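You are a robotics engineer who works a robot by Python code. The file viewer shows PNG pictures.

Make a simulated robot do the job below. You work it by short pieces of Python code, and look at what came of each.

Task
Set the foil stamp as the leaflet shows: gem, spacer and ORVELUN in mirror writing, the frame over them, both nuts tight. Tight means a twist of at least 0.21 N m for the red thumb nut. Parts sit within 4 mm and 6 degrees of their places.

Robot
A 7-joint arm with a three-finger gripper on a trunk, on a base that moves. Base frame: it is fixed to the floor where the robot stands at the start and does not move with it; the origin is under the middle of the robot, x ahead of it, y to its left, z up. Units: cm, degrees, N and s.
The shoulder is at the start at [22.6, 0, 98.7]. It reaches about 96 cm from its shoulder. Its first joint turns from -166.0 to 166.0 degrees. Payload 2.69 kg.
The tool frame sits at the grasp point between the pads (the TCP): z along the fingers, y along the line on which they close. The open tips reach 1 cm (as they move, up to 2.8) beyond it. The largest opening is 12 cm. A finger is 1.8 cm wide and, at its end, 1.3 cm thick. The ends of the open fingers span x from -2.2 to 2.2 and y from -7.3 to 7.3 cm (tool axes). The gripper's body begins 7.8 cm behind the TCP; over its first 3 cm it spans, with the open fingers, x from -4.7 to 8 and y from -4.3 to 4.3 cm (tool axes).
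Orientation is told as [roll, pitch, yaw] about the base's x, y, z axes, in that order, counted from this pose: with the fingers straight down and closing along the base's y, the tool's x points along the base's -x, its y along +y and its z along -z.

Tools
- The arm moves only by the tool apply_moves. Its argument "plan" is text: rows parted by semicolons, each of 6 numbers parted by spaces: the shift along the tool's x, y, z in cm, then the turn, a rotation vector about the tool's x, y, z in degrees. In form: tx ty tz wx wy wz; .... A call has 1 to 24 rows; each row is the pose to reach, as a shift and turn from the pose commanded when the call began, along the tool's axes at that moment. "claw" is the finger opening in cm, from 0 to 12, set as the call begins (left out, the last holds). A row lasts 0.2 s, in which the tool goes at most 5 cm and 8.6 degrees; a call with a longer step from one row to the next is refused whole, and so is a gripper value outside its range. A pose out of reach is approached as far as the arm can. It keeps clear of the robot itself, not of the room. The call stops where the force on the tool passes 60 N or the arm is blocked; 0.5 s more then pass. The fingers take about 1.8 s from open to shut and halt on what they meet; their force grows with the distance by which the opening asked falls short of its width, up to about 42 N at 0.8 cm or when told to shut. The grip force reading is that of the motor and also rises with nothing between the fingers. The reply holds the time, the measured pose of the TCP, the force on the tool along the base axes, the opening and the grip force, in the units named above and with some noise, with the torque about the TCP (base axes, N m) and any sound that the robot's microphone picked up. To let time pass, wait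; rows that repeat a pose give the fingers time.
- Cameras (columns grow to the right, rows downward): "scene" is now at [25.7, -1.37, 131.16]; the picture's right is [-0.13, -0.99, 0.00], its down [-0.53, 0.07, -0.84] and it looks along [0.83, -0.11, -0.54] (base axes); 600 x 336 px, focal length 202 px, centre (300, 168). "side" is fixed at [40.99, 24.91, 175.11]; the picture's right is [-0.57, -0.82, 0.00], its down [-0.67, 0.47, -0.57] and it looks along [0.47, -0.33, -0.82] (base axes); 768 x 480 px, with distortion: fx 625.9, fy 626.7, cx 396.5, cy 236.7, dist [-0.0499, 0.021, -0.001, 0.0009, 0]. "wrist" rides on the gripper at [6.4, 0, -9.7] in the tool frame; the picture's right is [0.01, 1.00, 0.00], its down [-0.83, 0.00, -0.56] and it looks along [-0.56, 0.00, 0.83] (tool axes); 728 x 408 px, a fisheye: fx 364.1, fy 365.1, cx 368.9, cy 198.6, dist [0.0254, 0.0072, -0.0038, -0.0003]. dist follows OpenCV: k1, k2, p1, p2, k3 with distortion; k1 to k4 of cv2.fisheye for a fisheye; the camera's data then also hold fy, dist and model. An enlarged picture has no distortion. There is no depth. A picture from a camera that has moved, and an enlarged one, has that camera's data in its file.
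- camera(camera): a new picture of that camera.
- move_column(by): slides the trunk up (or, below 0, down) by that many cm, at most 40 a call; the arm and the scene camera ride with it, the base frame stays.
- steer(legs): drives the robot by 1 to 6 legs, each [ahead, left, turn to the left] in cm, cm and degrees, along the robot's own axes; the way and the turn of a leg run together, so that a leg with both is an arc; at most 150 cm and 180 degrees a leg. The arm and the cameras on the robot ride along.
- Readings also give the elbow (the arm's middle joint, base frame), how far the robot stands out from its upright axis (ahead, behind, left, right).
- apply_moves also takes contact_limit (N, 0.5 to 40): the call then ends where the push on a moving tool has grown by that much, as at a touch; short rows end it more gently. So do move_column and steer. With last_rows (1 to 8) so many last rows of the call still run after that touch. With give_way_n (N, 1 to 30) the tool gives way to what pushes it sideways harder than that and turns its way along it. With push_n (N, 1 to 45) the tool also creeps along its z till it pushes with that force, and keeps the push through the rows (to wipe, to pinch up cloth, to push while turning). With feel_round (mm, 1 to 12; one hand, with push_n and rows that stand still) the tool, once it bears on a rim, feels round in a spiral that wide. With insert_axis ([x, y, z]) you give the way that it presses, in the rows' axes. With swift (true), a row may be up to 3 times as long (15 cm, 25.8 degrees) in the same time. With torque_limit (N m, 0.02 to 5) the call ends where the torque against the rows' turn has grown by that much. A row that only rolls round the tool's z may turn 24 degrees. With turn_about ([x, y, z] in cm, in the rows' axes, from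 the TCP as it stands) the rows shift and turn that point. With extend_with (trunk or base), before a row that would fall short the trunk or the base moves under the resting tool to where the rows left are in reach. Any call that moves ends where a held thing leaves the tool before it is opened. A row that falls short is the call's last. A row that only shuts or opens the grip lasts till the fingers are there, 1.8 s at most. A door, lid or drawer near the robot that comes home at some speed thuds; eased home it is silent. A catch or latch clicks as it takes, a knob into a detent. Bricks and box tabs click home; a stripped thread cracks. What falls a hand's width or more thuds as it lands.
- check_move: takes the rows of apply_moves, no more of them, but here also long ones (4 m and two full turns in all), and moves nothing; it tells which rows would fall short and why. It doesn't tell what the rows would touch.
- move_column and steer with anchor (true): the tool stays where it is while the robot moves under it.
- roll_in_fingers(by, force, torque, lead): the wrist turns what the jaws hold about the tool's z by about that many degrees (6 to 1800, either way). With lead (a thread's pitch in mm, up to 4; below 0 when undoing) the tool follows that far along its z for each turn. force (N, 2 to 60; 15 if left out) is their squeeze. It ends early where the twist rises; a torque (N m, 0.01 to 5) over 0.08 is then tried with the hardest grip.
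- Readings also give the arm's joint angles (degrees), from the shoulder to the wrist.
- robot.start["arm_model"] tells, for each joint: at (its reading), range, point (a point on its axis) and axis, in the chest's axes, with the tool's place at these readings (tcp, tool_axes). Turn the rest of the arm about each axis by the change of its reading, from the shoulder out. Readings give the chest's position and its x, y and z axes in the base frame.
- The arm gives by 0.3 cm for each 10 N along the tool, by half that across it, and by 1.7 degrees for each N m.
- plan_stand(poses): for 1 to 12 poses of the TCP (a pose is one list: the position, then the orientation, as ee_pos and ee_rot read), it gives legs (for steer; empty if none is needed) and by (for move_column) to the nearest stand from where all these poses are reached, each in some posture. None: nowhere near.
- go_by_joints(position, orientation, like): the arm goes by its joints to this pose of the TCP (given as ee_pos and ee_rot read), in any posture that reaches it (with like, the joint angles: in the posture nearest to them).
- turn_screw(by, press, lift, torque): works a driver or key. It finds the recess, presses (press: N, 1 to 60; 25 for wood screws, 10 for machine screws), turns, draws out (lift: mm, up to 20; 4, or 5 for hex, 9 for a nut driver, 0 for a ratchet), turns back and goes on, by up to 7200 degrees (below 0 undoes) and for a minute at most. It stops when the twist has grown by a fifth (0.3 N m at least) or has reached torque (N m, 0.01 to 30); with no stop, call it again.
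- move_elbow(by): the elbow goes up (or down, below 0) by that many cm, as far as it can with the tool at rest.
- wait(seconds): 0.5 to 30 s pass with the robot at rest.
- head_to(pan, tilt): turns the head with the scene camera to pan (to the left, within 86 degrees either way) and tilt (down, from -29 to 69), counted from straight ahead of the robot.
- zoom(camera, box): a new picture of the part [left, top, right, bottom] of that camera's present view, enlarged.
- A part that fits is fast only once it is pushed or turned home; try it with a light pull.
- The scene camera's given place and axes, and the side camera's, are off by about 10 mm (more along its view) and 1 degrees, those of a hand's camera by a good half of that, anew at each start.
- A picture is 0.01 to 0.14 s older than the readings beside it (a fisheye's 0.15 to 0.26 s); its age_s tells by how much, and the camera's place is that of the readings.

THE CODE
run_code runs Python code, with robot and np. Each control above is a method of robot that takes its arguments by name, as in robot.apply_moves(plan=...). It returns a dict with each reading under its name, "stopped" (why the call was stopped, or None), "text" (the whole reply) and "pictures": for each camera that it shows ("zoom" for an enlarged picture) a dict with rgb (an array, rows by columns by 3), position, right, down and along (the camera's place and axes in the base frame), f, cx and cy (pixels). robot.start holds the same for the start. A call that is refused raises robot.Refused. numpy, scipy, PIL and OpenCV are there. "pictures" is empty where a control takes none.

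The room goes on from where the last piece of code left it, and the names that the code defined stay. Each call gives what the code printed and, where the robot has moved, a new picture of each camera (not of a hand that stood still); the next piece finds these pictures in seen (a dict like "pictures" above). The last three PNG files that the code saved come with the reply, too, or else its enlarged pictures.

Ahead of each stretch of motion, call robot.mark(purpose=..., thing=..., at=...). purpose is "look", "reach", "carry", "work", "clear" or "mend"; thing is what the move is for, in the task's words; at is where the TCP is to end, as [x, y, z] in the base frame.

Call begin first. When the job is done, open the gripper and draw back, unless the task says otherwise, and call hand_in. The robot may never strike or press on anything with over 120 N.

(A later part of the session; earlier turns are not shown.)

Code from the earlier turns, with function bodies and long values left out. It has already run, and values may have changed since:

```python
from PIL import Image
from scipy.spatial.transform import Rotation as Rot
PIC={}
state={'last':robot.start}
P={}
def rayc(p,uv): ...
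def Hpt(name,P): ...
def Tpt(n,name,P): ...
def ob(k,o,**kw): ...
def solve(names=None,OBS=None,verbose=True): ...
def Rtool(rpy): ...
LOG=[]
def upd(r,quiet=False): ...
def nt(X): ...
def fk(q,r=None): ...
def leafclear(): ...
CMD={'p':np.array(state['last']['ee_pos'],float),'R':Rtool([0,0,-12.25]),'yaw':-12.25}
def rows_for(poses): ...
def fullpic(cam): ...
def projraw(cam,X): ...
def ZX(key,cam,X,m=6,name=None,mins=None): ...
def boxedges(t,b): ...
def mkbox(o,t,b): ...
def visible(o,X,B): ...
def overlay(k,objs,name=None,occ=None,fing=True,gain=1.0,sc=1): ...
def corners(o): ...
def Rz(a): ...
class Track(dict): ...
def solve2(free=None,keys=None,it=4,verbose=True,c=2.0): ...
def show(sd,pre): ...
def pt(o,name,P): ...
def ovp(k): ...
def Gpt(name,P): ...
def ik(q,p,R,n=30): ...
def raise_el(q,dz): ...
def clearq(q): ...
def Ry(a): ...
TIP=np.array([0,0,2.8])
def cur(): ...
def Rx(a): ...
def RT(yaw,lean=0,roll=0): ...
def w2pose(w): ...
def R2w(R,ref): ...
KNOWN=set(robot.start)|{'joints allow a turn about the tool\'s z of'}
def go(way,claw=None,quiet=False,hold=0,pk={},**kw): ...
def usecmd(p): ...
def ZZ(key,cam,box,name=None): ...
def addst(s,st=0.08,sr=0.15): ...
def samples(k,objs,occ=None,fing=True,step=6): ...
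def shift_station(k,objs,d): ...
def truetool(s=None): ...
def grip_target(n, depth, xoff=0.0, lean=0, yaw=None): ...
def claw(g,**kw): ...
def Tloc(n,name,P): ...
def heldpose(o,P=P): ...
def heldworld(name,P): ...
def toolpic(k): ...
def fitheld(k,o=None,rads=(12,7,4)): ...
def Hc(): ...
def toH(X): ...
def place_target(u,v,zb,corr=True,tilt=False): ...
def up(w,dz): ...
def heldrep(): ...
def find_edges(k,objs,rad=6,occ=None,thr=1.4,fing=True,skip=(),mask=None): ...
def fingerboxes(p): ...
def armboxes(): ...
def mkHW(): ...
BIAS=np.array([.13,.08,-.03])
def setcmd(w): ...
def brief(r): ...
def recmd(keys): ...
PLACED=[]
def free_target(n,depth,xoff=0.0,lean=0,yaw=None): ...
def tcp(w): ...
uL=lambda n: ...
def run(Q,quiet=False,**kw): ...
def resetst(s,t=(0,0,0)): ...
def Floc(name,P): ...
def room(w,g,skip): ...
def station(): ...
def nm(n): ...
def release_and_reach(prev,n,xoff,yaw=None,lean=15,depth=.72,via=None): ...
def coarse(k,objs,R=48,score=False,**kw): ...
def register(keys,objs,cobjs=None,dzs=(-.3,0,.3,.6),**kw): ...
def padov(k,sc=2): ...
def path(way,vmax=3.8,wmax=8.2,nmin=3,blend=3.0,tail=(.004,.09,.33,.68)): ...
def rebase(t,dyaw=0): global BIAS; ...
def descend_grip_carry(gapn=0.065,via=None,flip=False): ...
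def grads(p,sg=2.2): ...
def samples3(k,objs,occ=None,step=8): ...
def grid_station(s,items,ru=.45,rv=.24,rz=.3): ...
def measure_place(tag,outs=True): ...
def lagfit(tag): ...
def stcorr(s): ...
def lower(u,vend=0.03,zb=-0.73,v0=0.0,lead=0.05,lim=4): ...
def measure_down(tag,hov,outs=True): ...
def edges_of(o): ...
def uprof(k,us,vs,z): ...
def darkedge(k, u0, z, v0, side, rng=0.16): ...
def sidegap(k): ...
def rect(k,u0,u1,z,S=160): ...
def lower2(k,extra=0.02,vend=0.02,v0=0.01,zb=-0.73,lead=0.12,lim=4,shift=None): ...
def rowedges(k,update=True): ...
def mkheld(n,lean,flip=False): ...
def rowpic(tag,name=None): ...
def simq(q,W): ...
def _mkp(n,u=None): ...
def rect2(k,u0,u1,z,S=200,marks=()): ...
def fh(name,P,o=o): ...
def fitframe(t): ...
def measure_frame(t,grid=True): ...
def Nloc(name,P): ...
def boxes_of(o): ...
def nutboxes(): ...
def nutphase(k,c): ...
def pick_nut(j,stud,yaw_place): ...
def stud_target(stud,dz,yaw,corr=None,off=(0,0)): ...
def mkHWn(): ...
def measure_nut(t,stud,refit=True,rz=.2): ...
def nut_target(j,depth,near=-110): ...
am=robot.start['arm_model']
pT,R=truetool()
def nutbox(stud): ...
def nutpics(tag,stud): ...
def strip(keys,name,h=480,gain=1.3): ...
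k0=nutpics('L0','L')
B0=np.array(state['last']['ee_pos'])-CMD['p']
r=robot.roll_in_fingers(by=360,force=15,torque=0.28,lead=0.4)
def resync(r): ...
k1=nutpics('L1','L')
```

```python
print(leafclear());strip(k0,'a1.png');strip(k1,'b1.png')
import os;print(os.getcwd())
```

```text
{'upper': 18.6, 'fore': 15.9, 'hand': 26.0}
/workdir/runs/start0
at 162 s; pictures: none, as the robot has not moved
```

View /workdir/runs/start0/a1.png

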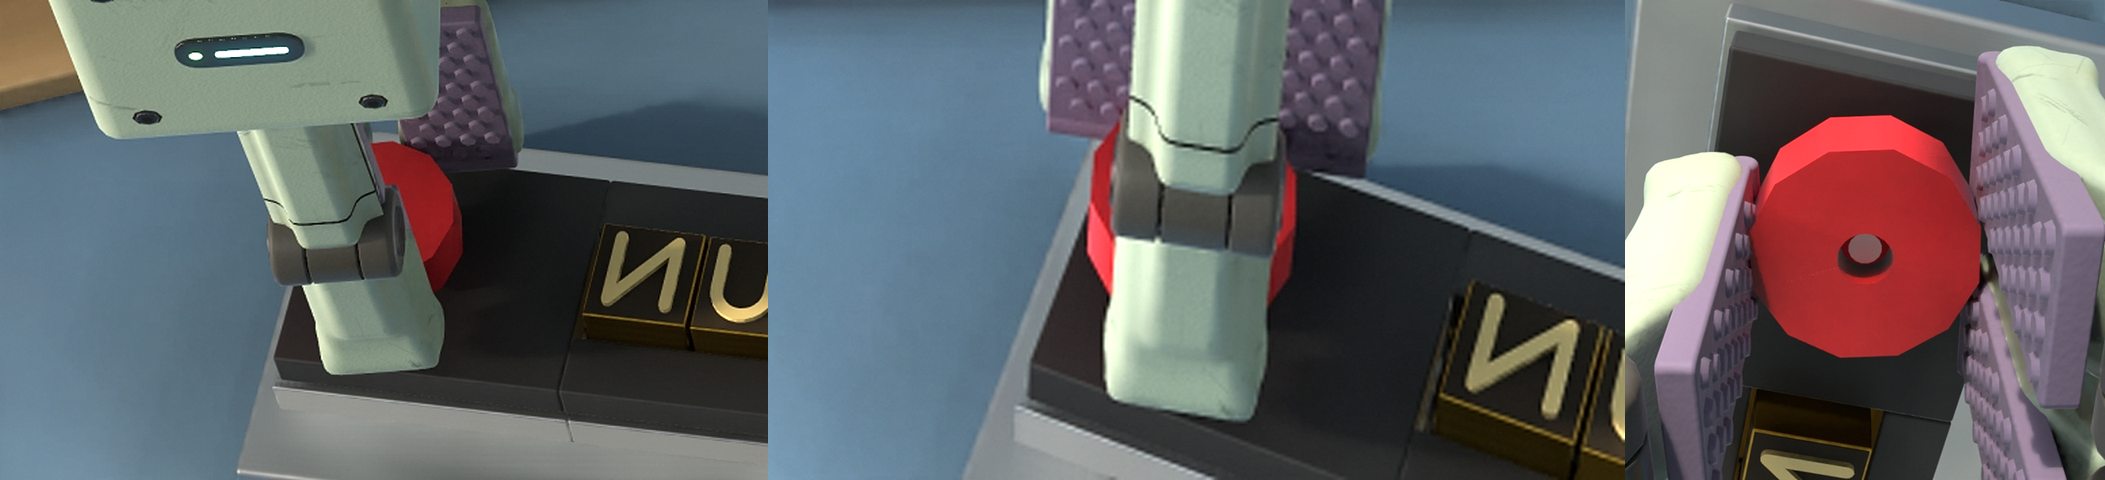

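View /workdir/runs/start0/b1.png

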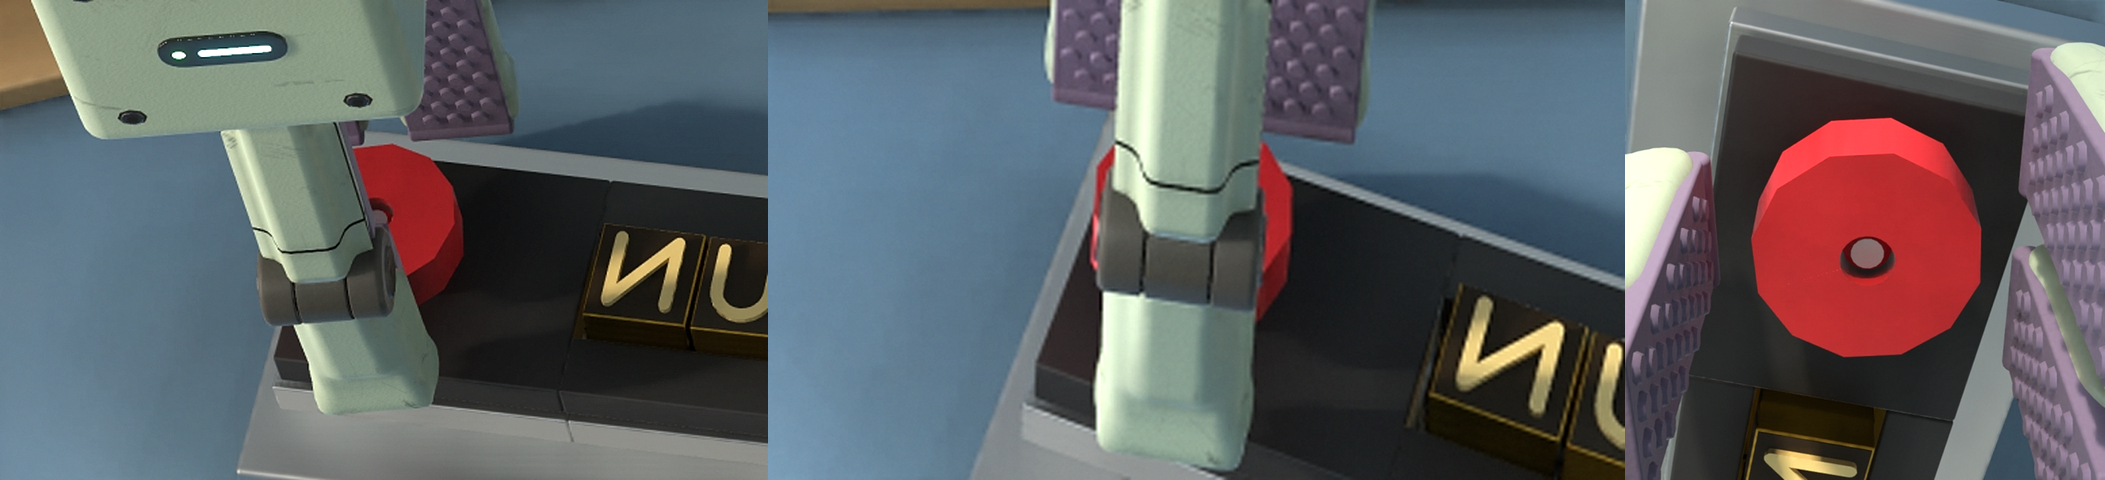

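```python
import cv2
from scipy import ndimage as ndi
def holefit(k,save=None):
    im=PIC[k]['rgb'].astype(float);red=(im[...,0]>90)&(im[...,0]>2.3*im[...,1])
    lab,n=ndi.label(red);big=lab==(1+np.argmax(ndi.sum(red,lab,range(1,n+1))));full=ndi.binary_fill_holes(big)
    ys,xs=np.nonzero(full);wd=xs.max()-xs.min()+1
    hole=full&~big;lab,n=ndi.label(hole);hole=lab==(1+np.argmax(ndi.sum(hole,lab,range(1,n+1))))
    cy,cx=ndi.center_of_mass(hole);r=int(wd*.2)
    crop=PIC[k]['rgb'][int(cy)-r:int(cy)+r,int(cx)-r:int(cx)+r]
    print(k,'width',wd,'hole',cx,cy,'crop scale',600/(2*r))
    return np.array(Image.fromarray(np.clip(crop*1.4,0,255).astype(np.uint8)).resize((600,600),Image.BICUBIC))
Image.fromarray(np.hstack([holefit('wrist_L0'),holefit('wrist_L1')])).save('a.png')
a=PIC['side_L0']['rgb'];b=PIC['side_L1']['rgb'];print(a.shape)
Image.fromarray(np.hstack([a[120:320,330:480],b[120:320,330:480]])).resize((1200,800),Image.BICUBIC).save('b.png')
```

```text
wrist_L0 width 347 hole 363.42436781609194 388.1786206896552 crop scale 4.3478260869565215
wrist_L1 width 348 hole 366.63373786407766 390.76067961165046 crop scale 4.3478260869565215
(480, 768, 3)
at 162 s; pictures: a.png, b.png
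```

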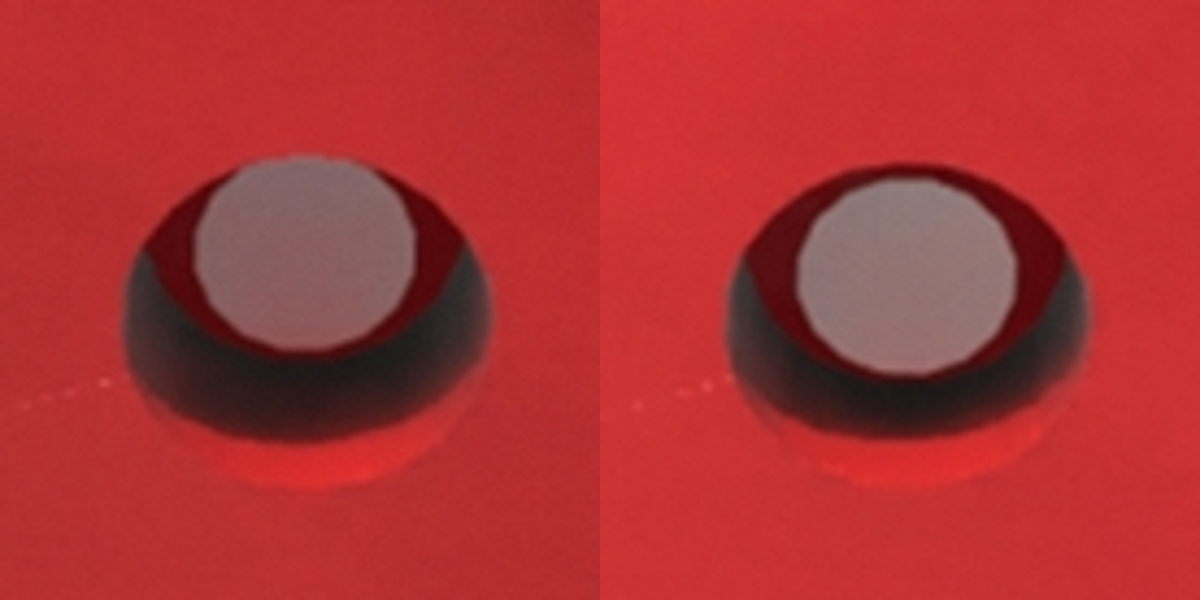

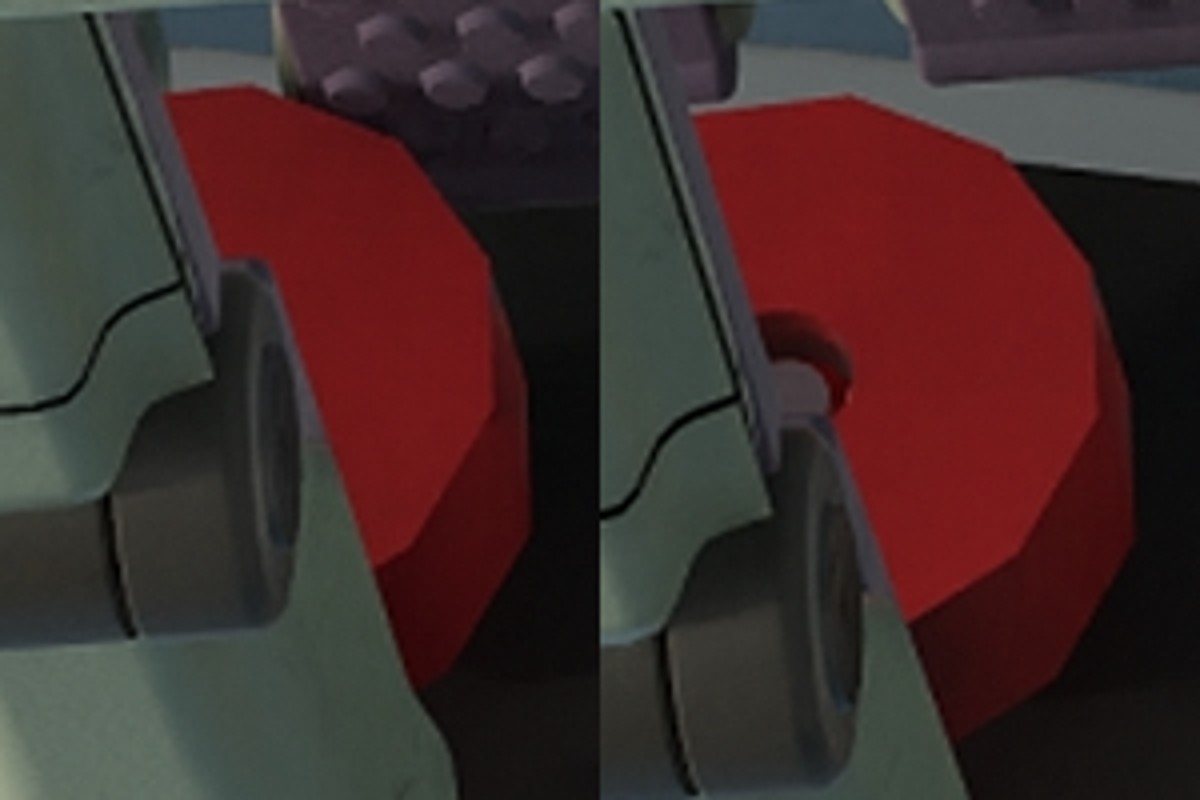

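```python
def selfmotion(q,sgn,steps=14,ds=8):
    q=np.array(q,float);_,_,p,R=fk(q);out=[];last=None;rg=np.array(am['range'])
    for i in range(steps):
        pts,ax,t,Rc=fk(q);J=np.r_[np.cross(ax,t-pts).T,ax.T];n=np.linalg.svd(J)[2][-1]
        if last is None:
            if (fk(q+n)[0][3][2]-pts[3][2])*sgn<0: n=-n
        elif n@last<0: n=-n
        last=n;q=ik(q+n*ds,p,R,2);ok=((q>rg[:,0])&(q<rg[:,1])).all();print(q.round(0),clearq(q),ok)
        if not ok: break
q=state['last']['joint angles'];print('left');selfmotion(q,-1)
pR=Hpt('ut_R',P)+[0,0,2.05];qR=ik(q,pR,RT(-120));print('right',qR.round(0),clearq(qR));selfmotion(qR,-1);print();selfmotion(qR,1,6)
print([ (l['t'],l['elbow'],l['ee_pos'],l['joint angles']) for l in LOG[-9:]])
```

```text
left
[ 79.  87. -68. 132. -77. 109. -18.] {'el': array([65.5, -7. , 98.3]), 'upper': 16.2, 'fore': 12.7, 'hand': 26.0} True
[ 76.  82. -65. 132. -79. 114. -16.] {'el': array([66.8, -6.8, 95.4]), 'upper': 13.7, 'fore': 11.4, 'hand': 26.0} True
[ 74.  78. -63. 132. -81. 119. -15.] {'el': array([68.1, -6.2, 92.7]), 'upper': 11.3, 'fore': 10.5, 'hand': 26.0} False
right [112.  83. -66. 129. -80. 113. -55.] {'el': array([45. , -2.3, 95.7]), 'upper': 31.9, 'fore': 14.5, 'hand': 5.9}
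[110.  78. -63. 129. -82. 118. -54.] {'el': array([46.4, -2.6, 93. ]), 'upper': 29.9, 'fore': 14.5, 'hand': 5.9} False

[114.  88. -69. 129. -78. 108. -56.] {'el': array([43.9, -1.8, 98.6]), 'upper': 33.7, 'fore': 14.5, 'hand': 5.9} True
[116.  93. -71. 129. -76. 103. -57.] {'el': array([ 43.1,  -1.1, 101.5]), 'upper': 35.3, 'fore': 14.5, 'hand': 5.9} True
[118.  98. -73. 129. -74.  98. -59.] {'el': array([ 42.5,  -0.3, 104.4]), 'upper': 36.7, 'fore': 14.5, 'hand': 5.9} True
[119. 103. -76. 129. -71.  93. -60.] {'el': array([ 42.3,   0.6, 107.4]), 'upper': 37.8, 'fore': 14.5, 'hand': 5.9} True
[120. 108. -78. 129. -69.  88. -62.] {'el': array([ 42.3,   1.6, 110.3]), 'upper': 38.8, 'fore': 14.5, 'hand': 5.9} True
[121. 113. -80. 129. -66.  83. -64.] {'el': array([ 42.5,   2.8, 113.1]), 'upper': 39.7, 'fore': 14.5, 'hand': 5.9} True
[(126.8, [50.41, -3.88, 106.47], [85.46, 5.21, 85.44], [103.7, 101.1, -75.8, 134.4, -72.4, 91.9, -28.0]), (127.7, [50.57, -3.55, 108.73], [85.37, 5.22, 89.1], [103.7, 103.4, -70.5, 132.2, -67.2, 94.7, -28.6]), (129.6, [63.69, -6.41, 105.95], [98.52, 1.33, 87.04], [82.4, 100.5, -79.5, 110.7, -76.4, 95.8, -57.2]), (131.4, [63.17, -6.56, 104.29], [98.37, 1.34, 83.82], [82.6, 98.5, -82.6, 112.3, -79.3, 93.4, -55.6]), (132.2, [63.17, -6.56, 104.29], [98.37, 1.34, 83.81], [82.7, 98.5, -82.6, 112.3, -79.3, 93.4, -55.6]), (134.8, [61.79, -5.44, 109.78], [92.7, 13.25, 88.63], [85.0, 106.1, -73.2, 130.7, -66.6, 91.8, -24.1]), (137.4, [61.64, -5.55, 109.05], [92.57, 13.13, 86.78], [85.2, 104.9, -75.5, 132.1, -69.4, 90.2, -23.8]), (138.4, [61.64, -5.55, 109.05], [92.57, 13.13, 86.78], [85.2, 104.9, -75.5, 132.1, -69.4, 90.2, -23.7]), (161.6, [64.36, -6.62, 101.18], [92.6, 13.19, 86.73], [80.4, 92.1, -70.1, 131.8, -74.9, 103.8, -18.9])]
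at 162 s; pictures: none, as the robot has not moved
```

```python
robot.mark(purpose='work',thing='red thumb nut',at=[92.6,13.2,86.7])
r=robot.roll_in_fingers(by=900,force=15,torque=0.28,lead=0.1);upd(r);resync(r);print(leafclear())
k2=nutpics('L2','L');strip(k2,'a.png',h=400)
Image.fromarray(np.hstack([holefit('wrist_L1'),holefit('wrist_L2')])).save('b.png')
```

```text
t: 206.6
ee_pos: [92.61, 13.18, 86.86]
ee_rot: [-0.6, -0.7, -118.9]
contact_force: [-0.2, 0.1, 0.5]
mean force: [-0.04, -0.06, -0.46]
moment: [-0.02, -0.01, -0.01]
finger_gap: 6.01
finger_force: 0.0
joint angles: [78.3, 86.3, -68.1, 131.7, -77.5, 109.5, -18.6]
elbow: [65.63, -6.94, 98.03]
trunk travel left (down, up): [-56.8, 4.5]
robot x, y, heading: [40.41, 33.96, -12.4]
stands out: [60.6, 30.6, 30.6, 41.7]
chest position: [53.11, 31.21, 99.15]
chest axes: [[0.9768, -0.214, 0.0], [0.214, 0.9768, 0.0], [0.0, 0.0, 1.0]]
head pan, tilt: [-7.7, 32.6]
fingers rolled: 900.0
strokes: 7
cmd [  92.731   13.247   83.987 -118.9      0.114   -0.21 ]
{'upper': 16.0, 'fore': 14.2, 'hand': 26.0}
wrist_L1 width 348 hole 366.63373786407766 390.76067961165046 crop scale 4.3478260869565215
wrist_L2 width 350 hole 354.6700577398955 387.1737695903217 crop scale 4.285714285714286
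at 207 s; pictures: scene, wrist, side, a.png, b.png
```

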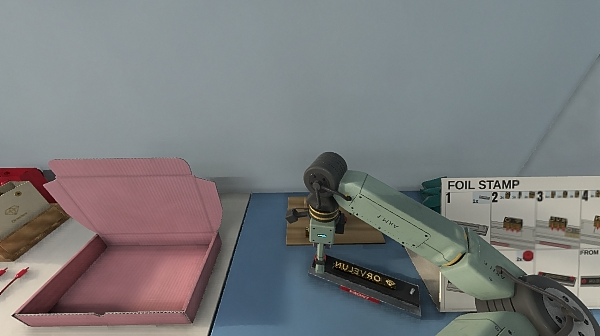

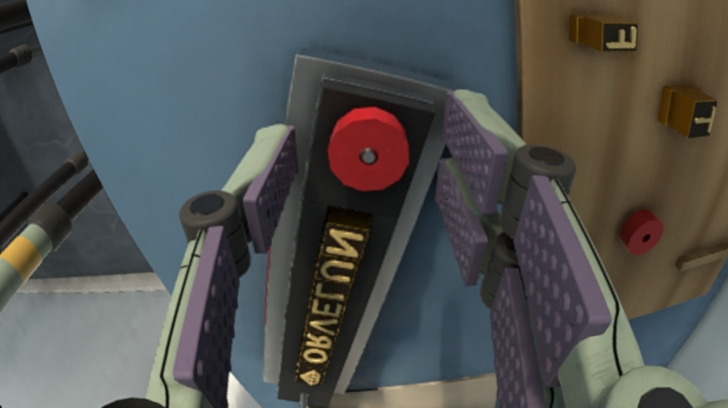

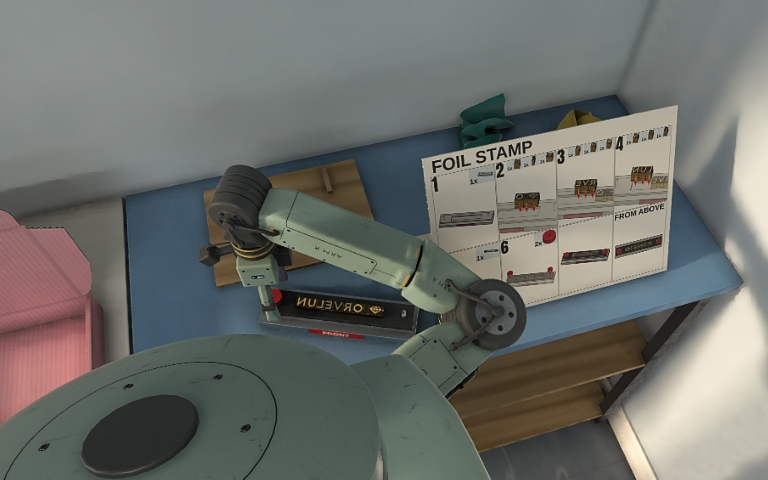

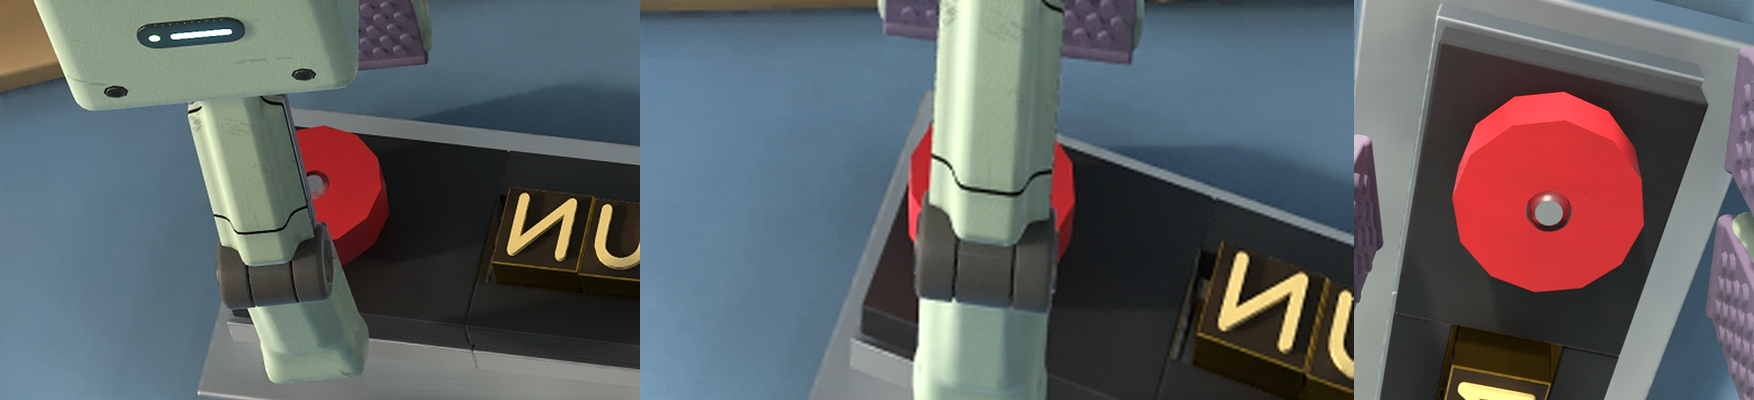

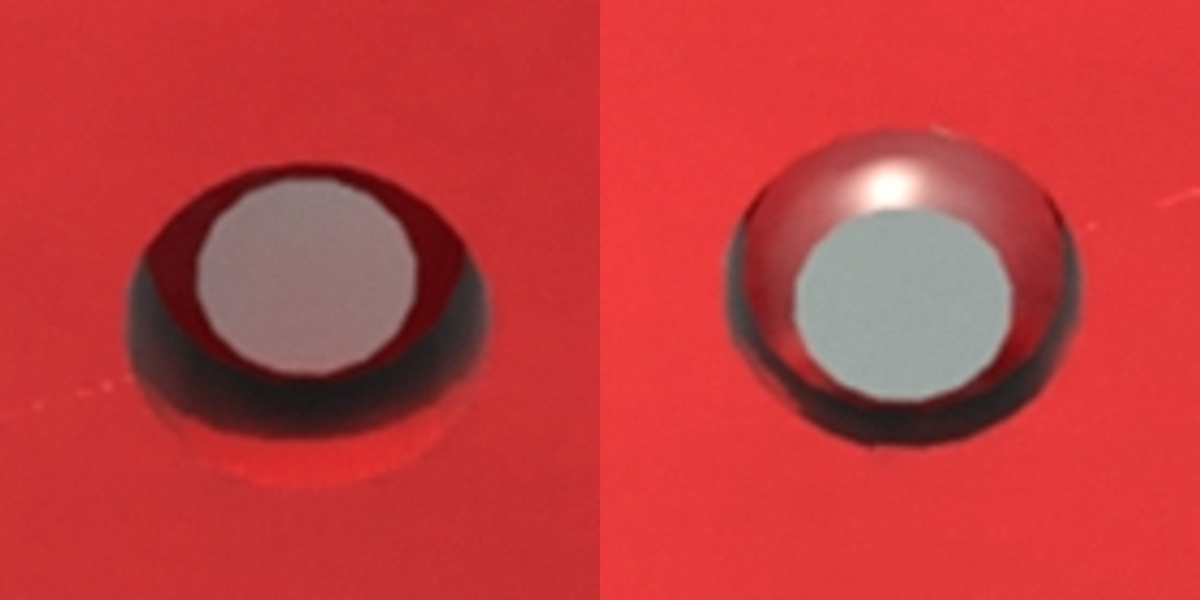

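```python
Image.fromarray(np.clip(np.vstack([np.hstack([PIC[f'{c}_L{i}']['rgb'][y0:y1,x0:] for i in range(3)]) for c,y0,y1,x0 in(('side',150,450,468),)])*1.6,0,255).astype(np.uint8)).resize((1800,600),Image.BICUBIC).save('a.png')
X=corners('FRM#on');ZX('sideRow','side',X,6);ZX('sceneRow','scene',X,4)
ZZ('wristRow','wrist',[270,190,420,400])
strip(['sideRow','sceneRow'],'b.png',h=560,gain=1.6);strip(['wristRow'],'c.png',h=900,gain=1.6)
```

```text
at 207 s; pictures: a.png, b.png, c.png
```

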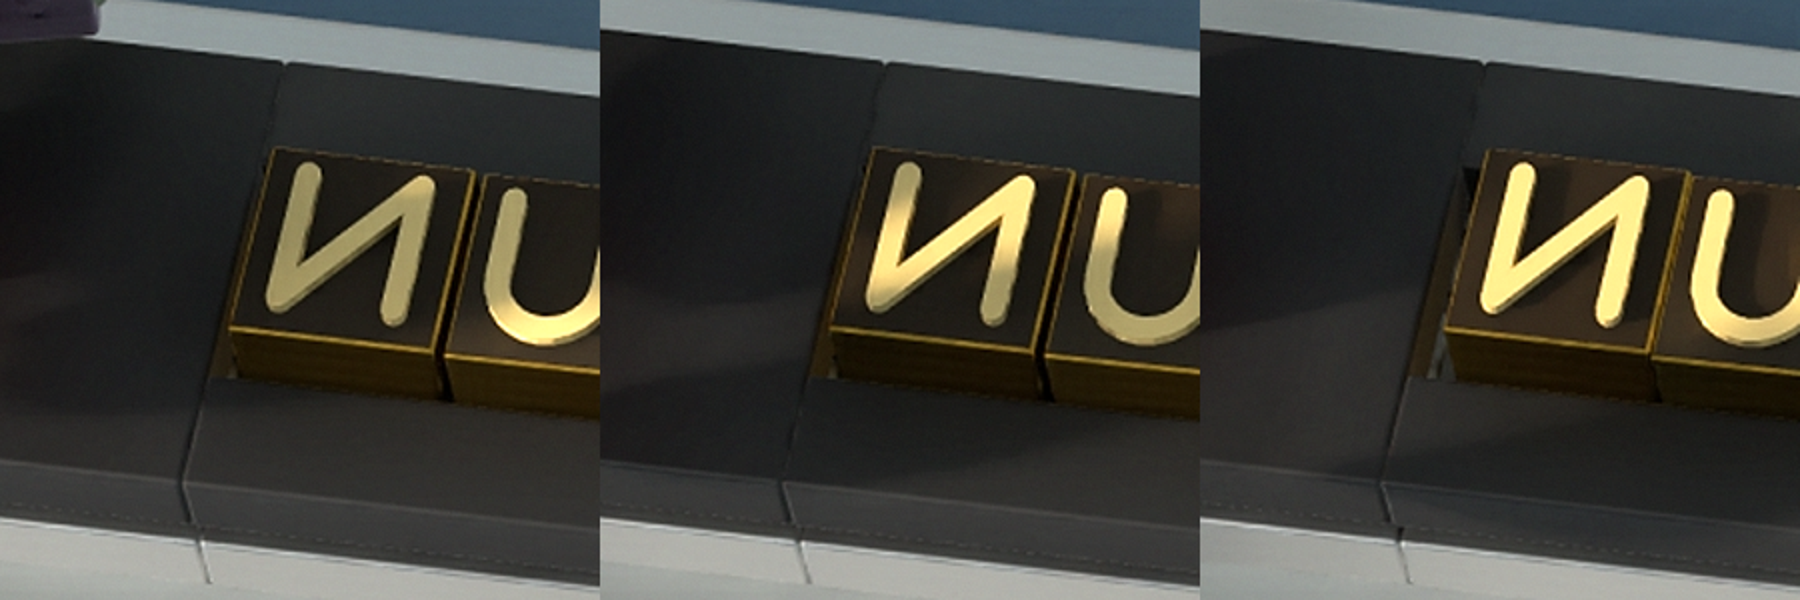

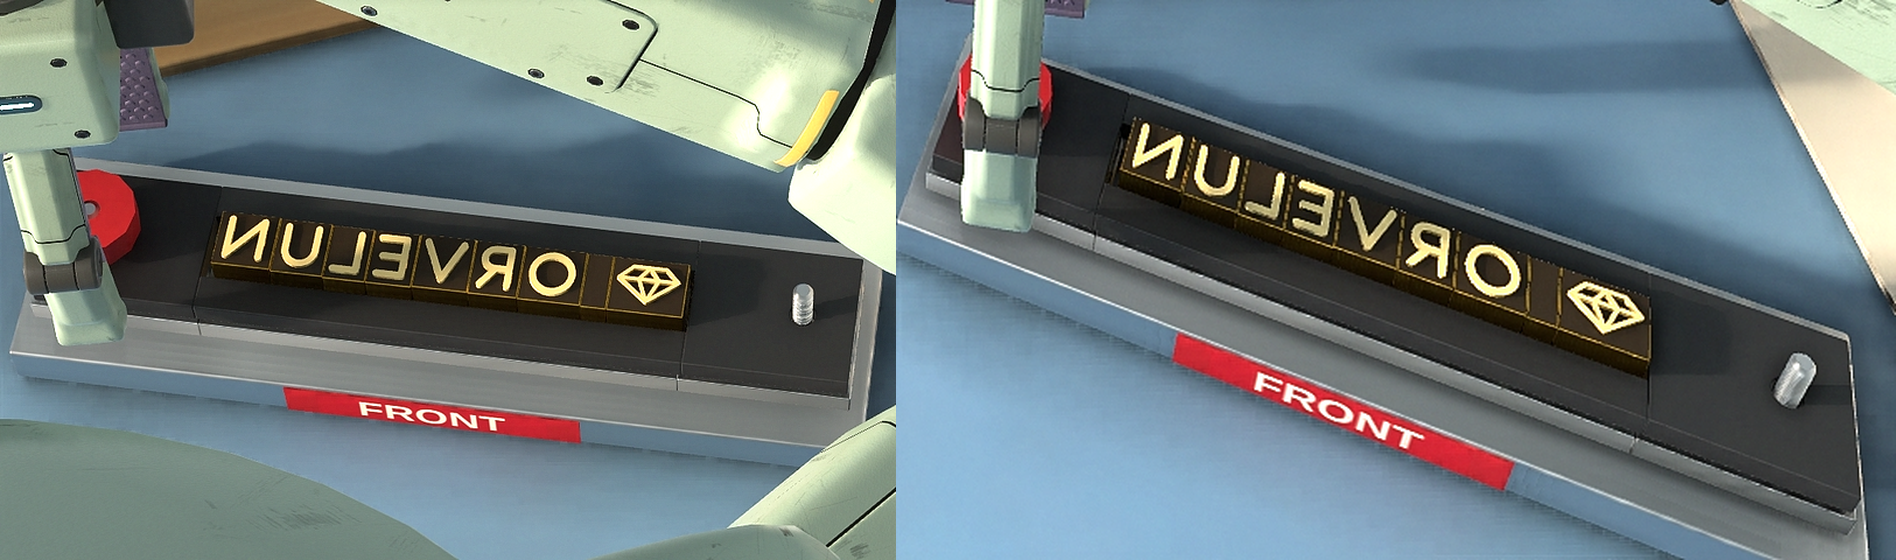

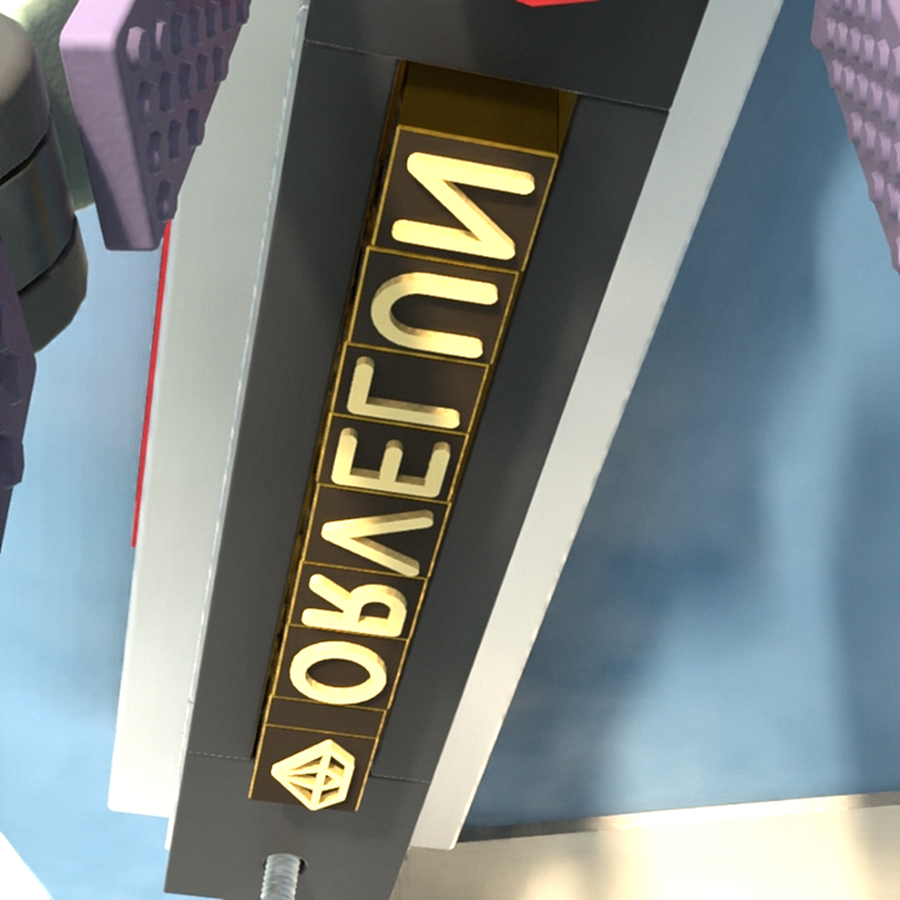

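```python
print({k:round(v,3) for k,v in P.items() if k.startswith('H_')})
print({k:round(v,3) for k,v in P.items() if k.endswith('_w')}, sum(P[o[:-2]+'_w'] for o in PLACED))
print(heldpose('NUT#h1'))
```

```text
{'H_x': 85.365, 'H_y': 5.073, 'H_z': 82.3, 'H_a': -131.857, 'H_bl': 12.995, 'H_bw': 3.464, 'H_pl': 12.496, 'H_pw': 2.172, 'H_sl': 7.307, 'H_sw': 1.253, 'H_ph': 0.851, 'H_bh': 1.494, 'H_st': 10.81, 'H_sh': 2.403, 'H_fl': -0.752}
{'O_w': 1.851, 'L_w': 1.251, 'U_w': 1.545, 'F_w': 1.155, 'R_w': 1.455, 'V_w': 1.654, 'sp_w': 0.755, 'gem_w': 2.263, 'N_w': 1.752, 'E_w': 1.355, 'TT_w': 1.962, 'G_w': 0.85} 13.879411071418593
(array([ 0.044, -0.01 ,  1.741]), array([[-0.999,  0.042,  0.001],
       [ 0.042,  0.999,  0.001],
       [-0.001,  0.001, -1.   ]]))
at 207 s; pictures: none, as the robot has not moved
```

```python
cell=dict(gem=2.3,sp=.8,O=1.9,R=1.5,V=1.7,E=1.4,L=1.3,U=1.6,N=1.8);NOM={};u=7.15
for n,c in cell.items(): NOM[n]=u-c/2;u-=c
def rowfit(tag,cams=('side','scene')):
    ks=[]
    for cam in cams:
        for i,grp in enumerate((PLACED[:3],PLACED[3:6],PLACED[6:])):
            k=f'{cam}{tag}_{i}';ZX(k,cam,np.concatenate([corners(o) for o in grp]),5 if cam=='side' else 3,mins=14 if cam=='side' else 9);PIC[k]['occb']=armboxes();ks.append(k)
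    return ks
old={o:P[o+'_u'] for o in PLACED}
ks=rowfit('A')
Image.fromarray(np.vstack([np.hstack([overlay(k,['H','FRM#on']+PLACED,gain=1.8)[:420,60:700 if 'side' in k else 700][:, :540] for k in ks[:3]])])).save('a.png')
for o in PLACED: print(o,round(P[o+'_u'],3),NOM[o[:-2]])
def studtool(k,depth):
    im=PIC[k]['rgb'].astype(float);red=(im[...,0]>90)&(im[...,0]>2.3*im[...,1])
    lab,n=ndi.label(red);big=lab==(1+np.argmax(ndi.sum(red,lab,range(1,n+1))));hole=ndi.binary_fill_holes(big)&~big
    tip=ndi.binary_opening(hole&(im[...,1]>55)&(im[...,0]<1.6*im[...,1]),iterations=8);cy,cx=ndi.center_of_mass(tip)
    kk=toolpic(k);o,d=rayc(PIC[kk],(cx,cy));return (cx,cy,tip.sum()),o+d*(depth-o[2])/d[2]
for k,ez in(('wrist_L0',86.78),('wrist_L1',86.73),('wrist_L2',86.86)): print(k,studtool(k,1.741+.27+ez-86.78))
```

```text
gem#p 6.133 6.0
sp#p 4.584 4.45
O#p 3.23 3.1000000000000005
R#p 1.528 1.4000000000000008
V#p -0.076 -0.19999999999999918
E#p -1.631 -1.7499999999999991
L#p -3.024 -3.099999999999999
U#p -4.486 -4.549999999999999
N#p -6.235 -6.25
wrist_L0 ((np.float64(363.9612944162437), np.float64(375.1973350253807), np.int64(1576)), array([ 0.073, -0.011,  2.011]))
wrist_L1 ((np.float64(367.05216881594373), np.float64(383.98300117233293), np.int64(1706)), array([-0.042, -0.005,  1.961]))
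wrist_L2 ((np.float64(353.86487781504553), np.float64(384.18591279348345), np.int64(2087)), array([ 0.012, -0.035,  2.091]))
at 207 s; pictures: a.png
```

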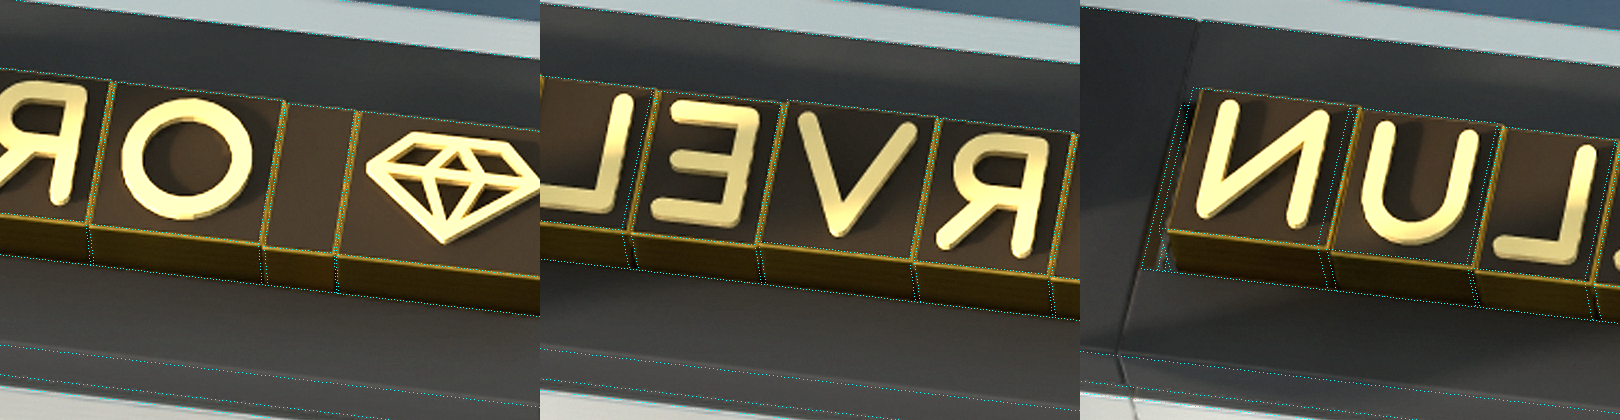

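```python
import re
def twist(ang,dz=0,rate=18,claw=None,dxy=(0,0),hold=0,**kw):
    """turn about the tool's own z (plus = tighten), following dz along it"""
    n=1
    while True:
        v=np.minimum(np.minimum(1,(np.arange(n)+1)/1.8),(n-np.arange(n))/1.8) if rate>6 else np.ones(n)
        if v.sum()*rate>=abs(ang): break
        n+=1
    s=np.cumsum(v)/v.sum()
    if claw is not None: s=np.r_[0,s];kw['claw']=claw
    s=np.r_[s,np.ones(hold)]
    y0=state['last']['ee_rot'][2]
    r=robot.apply_moves(plan='; '.join(f'{dxy[0]*a:.4f} {dxy[1]*a:.4f} {dz*a:.4f} 0 0 {ang*a:.3f}' for a in s),**kw);upd(r,True);f=1
    if r['stopped']:
        d=((y0-r['ee_rot'][2])-ang/2+180)%360-180+ang/2;f=np.clip(d/ang,0,1);print('STOPPED',r['stopped'],'after',round(d,1))
    R=CMD['R']@Rot.from_euler('z',ang*f,degrees=True).as_matrix();p=CMD['p']+CMD['R']@np.array([dxy[0],dxy[1],dz])*f
    setcmd(np.r_[p+R@TIP,R2w(R,CMD['yaw']-ang*f)])
    print('t',r['t'],'ee',r['ee_pos'],r['ee_rot'],'F',r.get('mean force',r['contact_force']),'M',r['moment'],'gap',r['finger_gap'],'gf',r['finger_force'],'el',r['elbow'][2],{k:v for k,v in r.items() if k not in KNOWN and not k.startswith('stopped in')})
    return r
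for a in(46,-134): print(robot.check_move(plan=f'0 0 0 0 0 {a}')['text'])
robot.mark(purpose='work',thing='red thumb nut',at=[92.6,13.2,86.7])
r=twist(45,.013,claw=2.4,torque_limit=.1)
if not r['stopped']:
    r=twist(-179,0,rate=22,claw=3.6)
    if not r['stopped']:
        k3=nutpics('L3','L');print(studtool('wrist_L3',2.07));strip(k3,'a.png',h=400)
```

```text
every row is in reach
every row is in reach
t 208.6 ee [92.58, 13.23, 86.82] [0.1, -0.7, -163.8] F [0.2, -0.6, 0.2] M [0.02, 0.02, 0.02] gap 2.59 gf 7.0 el 107.3 {}
t 211.5 ee [92.58, 13.19, 86.85] [0.0, 1.0, 15.5] F [0.2, 0.8, 0.1] M [0.0, 0.0, -0.01] gap 3.58 gf 0.0 el 102.65 {}
scipy/ndimage/_measurements.py:1550: RuntimeWarning: invalid value encountered in scalar divide
  results = [sum_labels(input * grids[dir].astype(float), labels, index) / normalizer
((np.float64(nan), np.float64(nan), np.int64(0)), array([nan, nan, nan]))
at 211 s; pictures: scene, wrist, side, a.png
```

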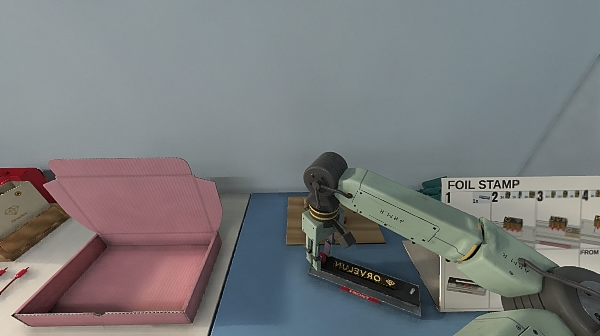

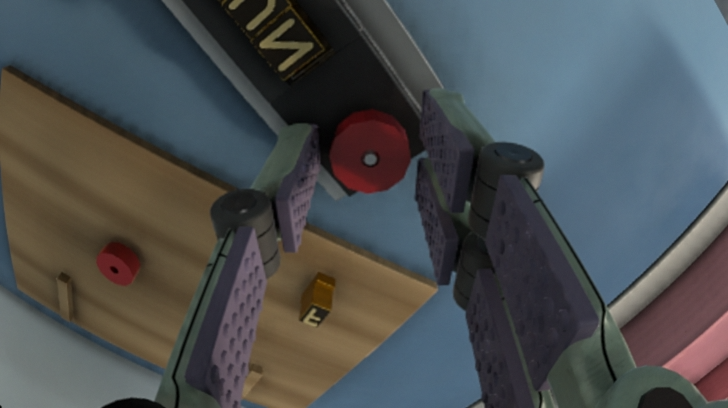

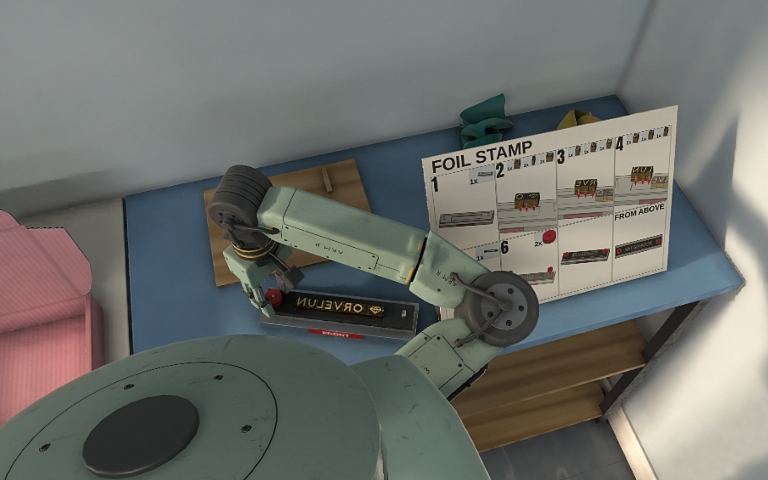

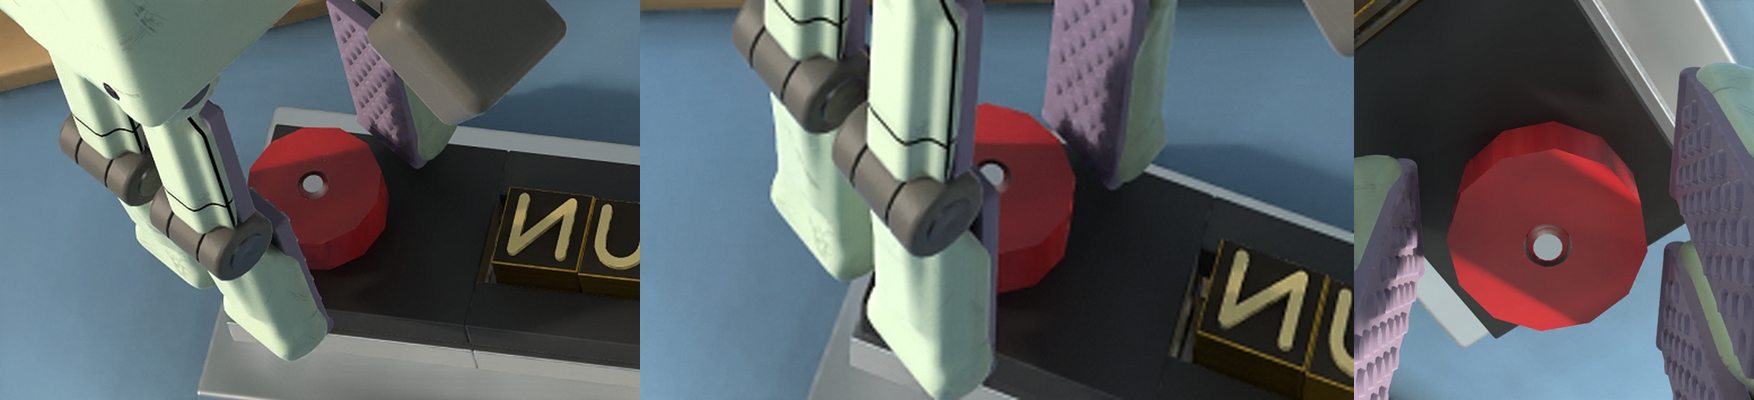

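```python
robot.mark(purpose='work',thing='red thumb nut',at=[92.6,13.2,86.7])
for i in range(4):
    r=twist(179,.05,rate=16,claw=2.35,torque_limit=.1)
    if r['stopped'] or abs(r['moment'][2])>.08 or i==3: break
    r=twist(-179,0,rate=22,claw=3.5)
    if r['stopped']: break
k4=nutpics('L4','L');strip(k4,'a.png',h=400);print(cur(),r['text'])
```

```text
STOPPED stopped in row 13: the torque grew by the amount asked; the commanded pose is now the measured one after 141.7
t 214.6 ee [92.73, 13.14, 86.84] [-0.3, -0.8, -126.2] F [-0.5, -0.4, -0.4] M [0.07, 0.04, -0.1] gap 2.61 gf 11.1 el 110.72 {}
[  92.731   13.247   83.934 -126.6      0.085   -0.224] t: 214.6
ee_pos: [92.73, 13.14, 86.84]
ee_rot: [-0.3, -0.8, -126.2]
contact_force: [-0.5, -0.4, -0.4]
moment: [0.07, 0.04, -0.1]
finger_gap: 2.61
finger_force: 11.1
joint angles: [84.8, 108.1, -77.6, 131.8, -68.3, 87.8, -18.0]
elbow: [61.97, -4.9, 110.72]
joints allow a turn about the tool's z of: [30.0, -160.0]
trunk travel left (down, up): [-56.8, 4.5]
robot x, y, heading: [40.4, 33.95, -12.4]
stands out: [60.7, 30.6, 30.6, 41.1]
chest position: [53.16, 31.31, 99.11]
chest axes: [[0.9768, -0.2142, 0.0], [0.2142, 0.9768, 0.0], [0.0, 0.0, 1.0]]
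head pan, tilt: [-7.7, 32.6]
stopped in row 13: the torque grew by the amount asked; the commanded pose is now the measured one
at 215 s; pictures: scene, wrist, side, a.png
```

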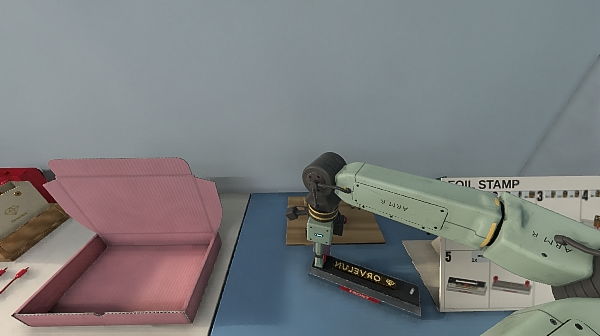

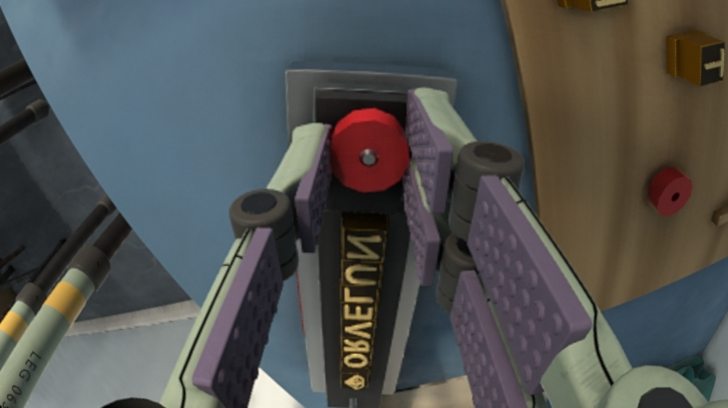

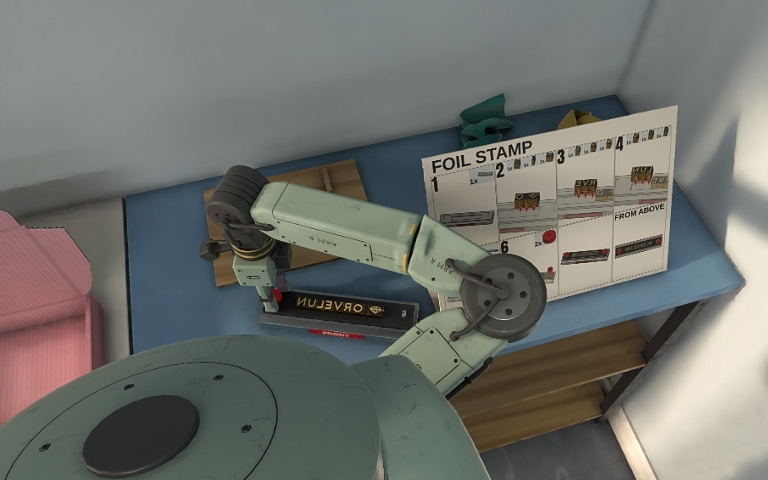

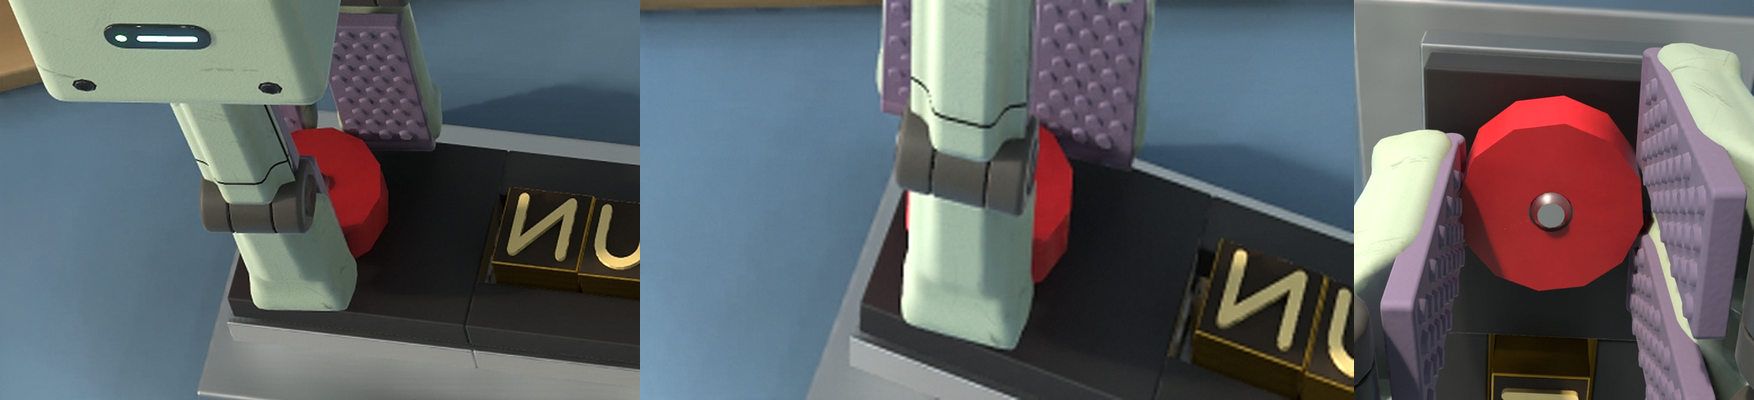

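```python
rr=robot.camera(camera='side');print({k:v for k,v in rr.items() if k!='pictures'})
M=np.array([l['moment'] for l in LOG if 'moment' in l and l.get('finger_force',1)==0]);print(len(M),M.mean(0),M.std(0))
print([k for k in LOG[-5]],set(k for l in LOG for k in l if 'mean' in k))
Image.fromarray(np.hstack([holefit('wrist_L2'),holefit('wrist_L4')])).save('b.png')
Image.fromarray(np.clip(np.hstack([PIC[f'side_L{i}']['rgb'][130:330,320:490] for i in(0,2,3,4)])*1.7,0,255).astype(np.uint8)).resize((2040,600),Image.BICUBIC).save('a.png')
```

```text
{'stopped': None, 'text': 'taken', 'taken': ''}
20 [ 0.003 -0.002  0.004] [0.019 0.022 0.019]
['stopped', 'text', 't', 'ee_pos', 'ee_rot', 'contact_force', 'mean force', 'moment', 'finger_gap', 'finger_force', 'joint angles', 'elbow', 'trunk travel left (down, up)', 'robot x, y, heading', 'stands out', 'chest position', 'chest axes', 'head pan, tilt', 'fingers rolled', 'strokes'] {'mean force'}
wrist_L2 width 350 hole 354.6700577398955 387.1737695903217 crop scale 4.285714285714286
wrist_L4 width 323 hole 359.5116187475384 389.2792437967704 crop scale 4.6875
at 215 s; pictures: b.png
```

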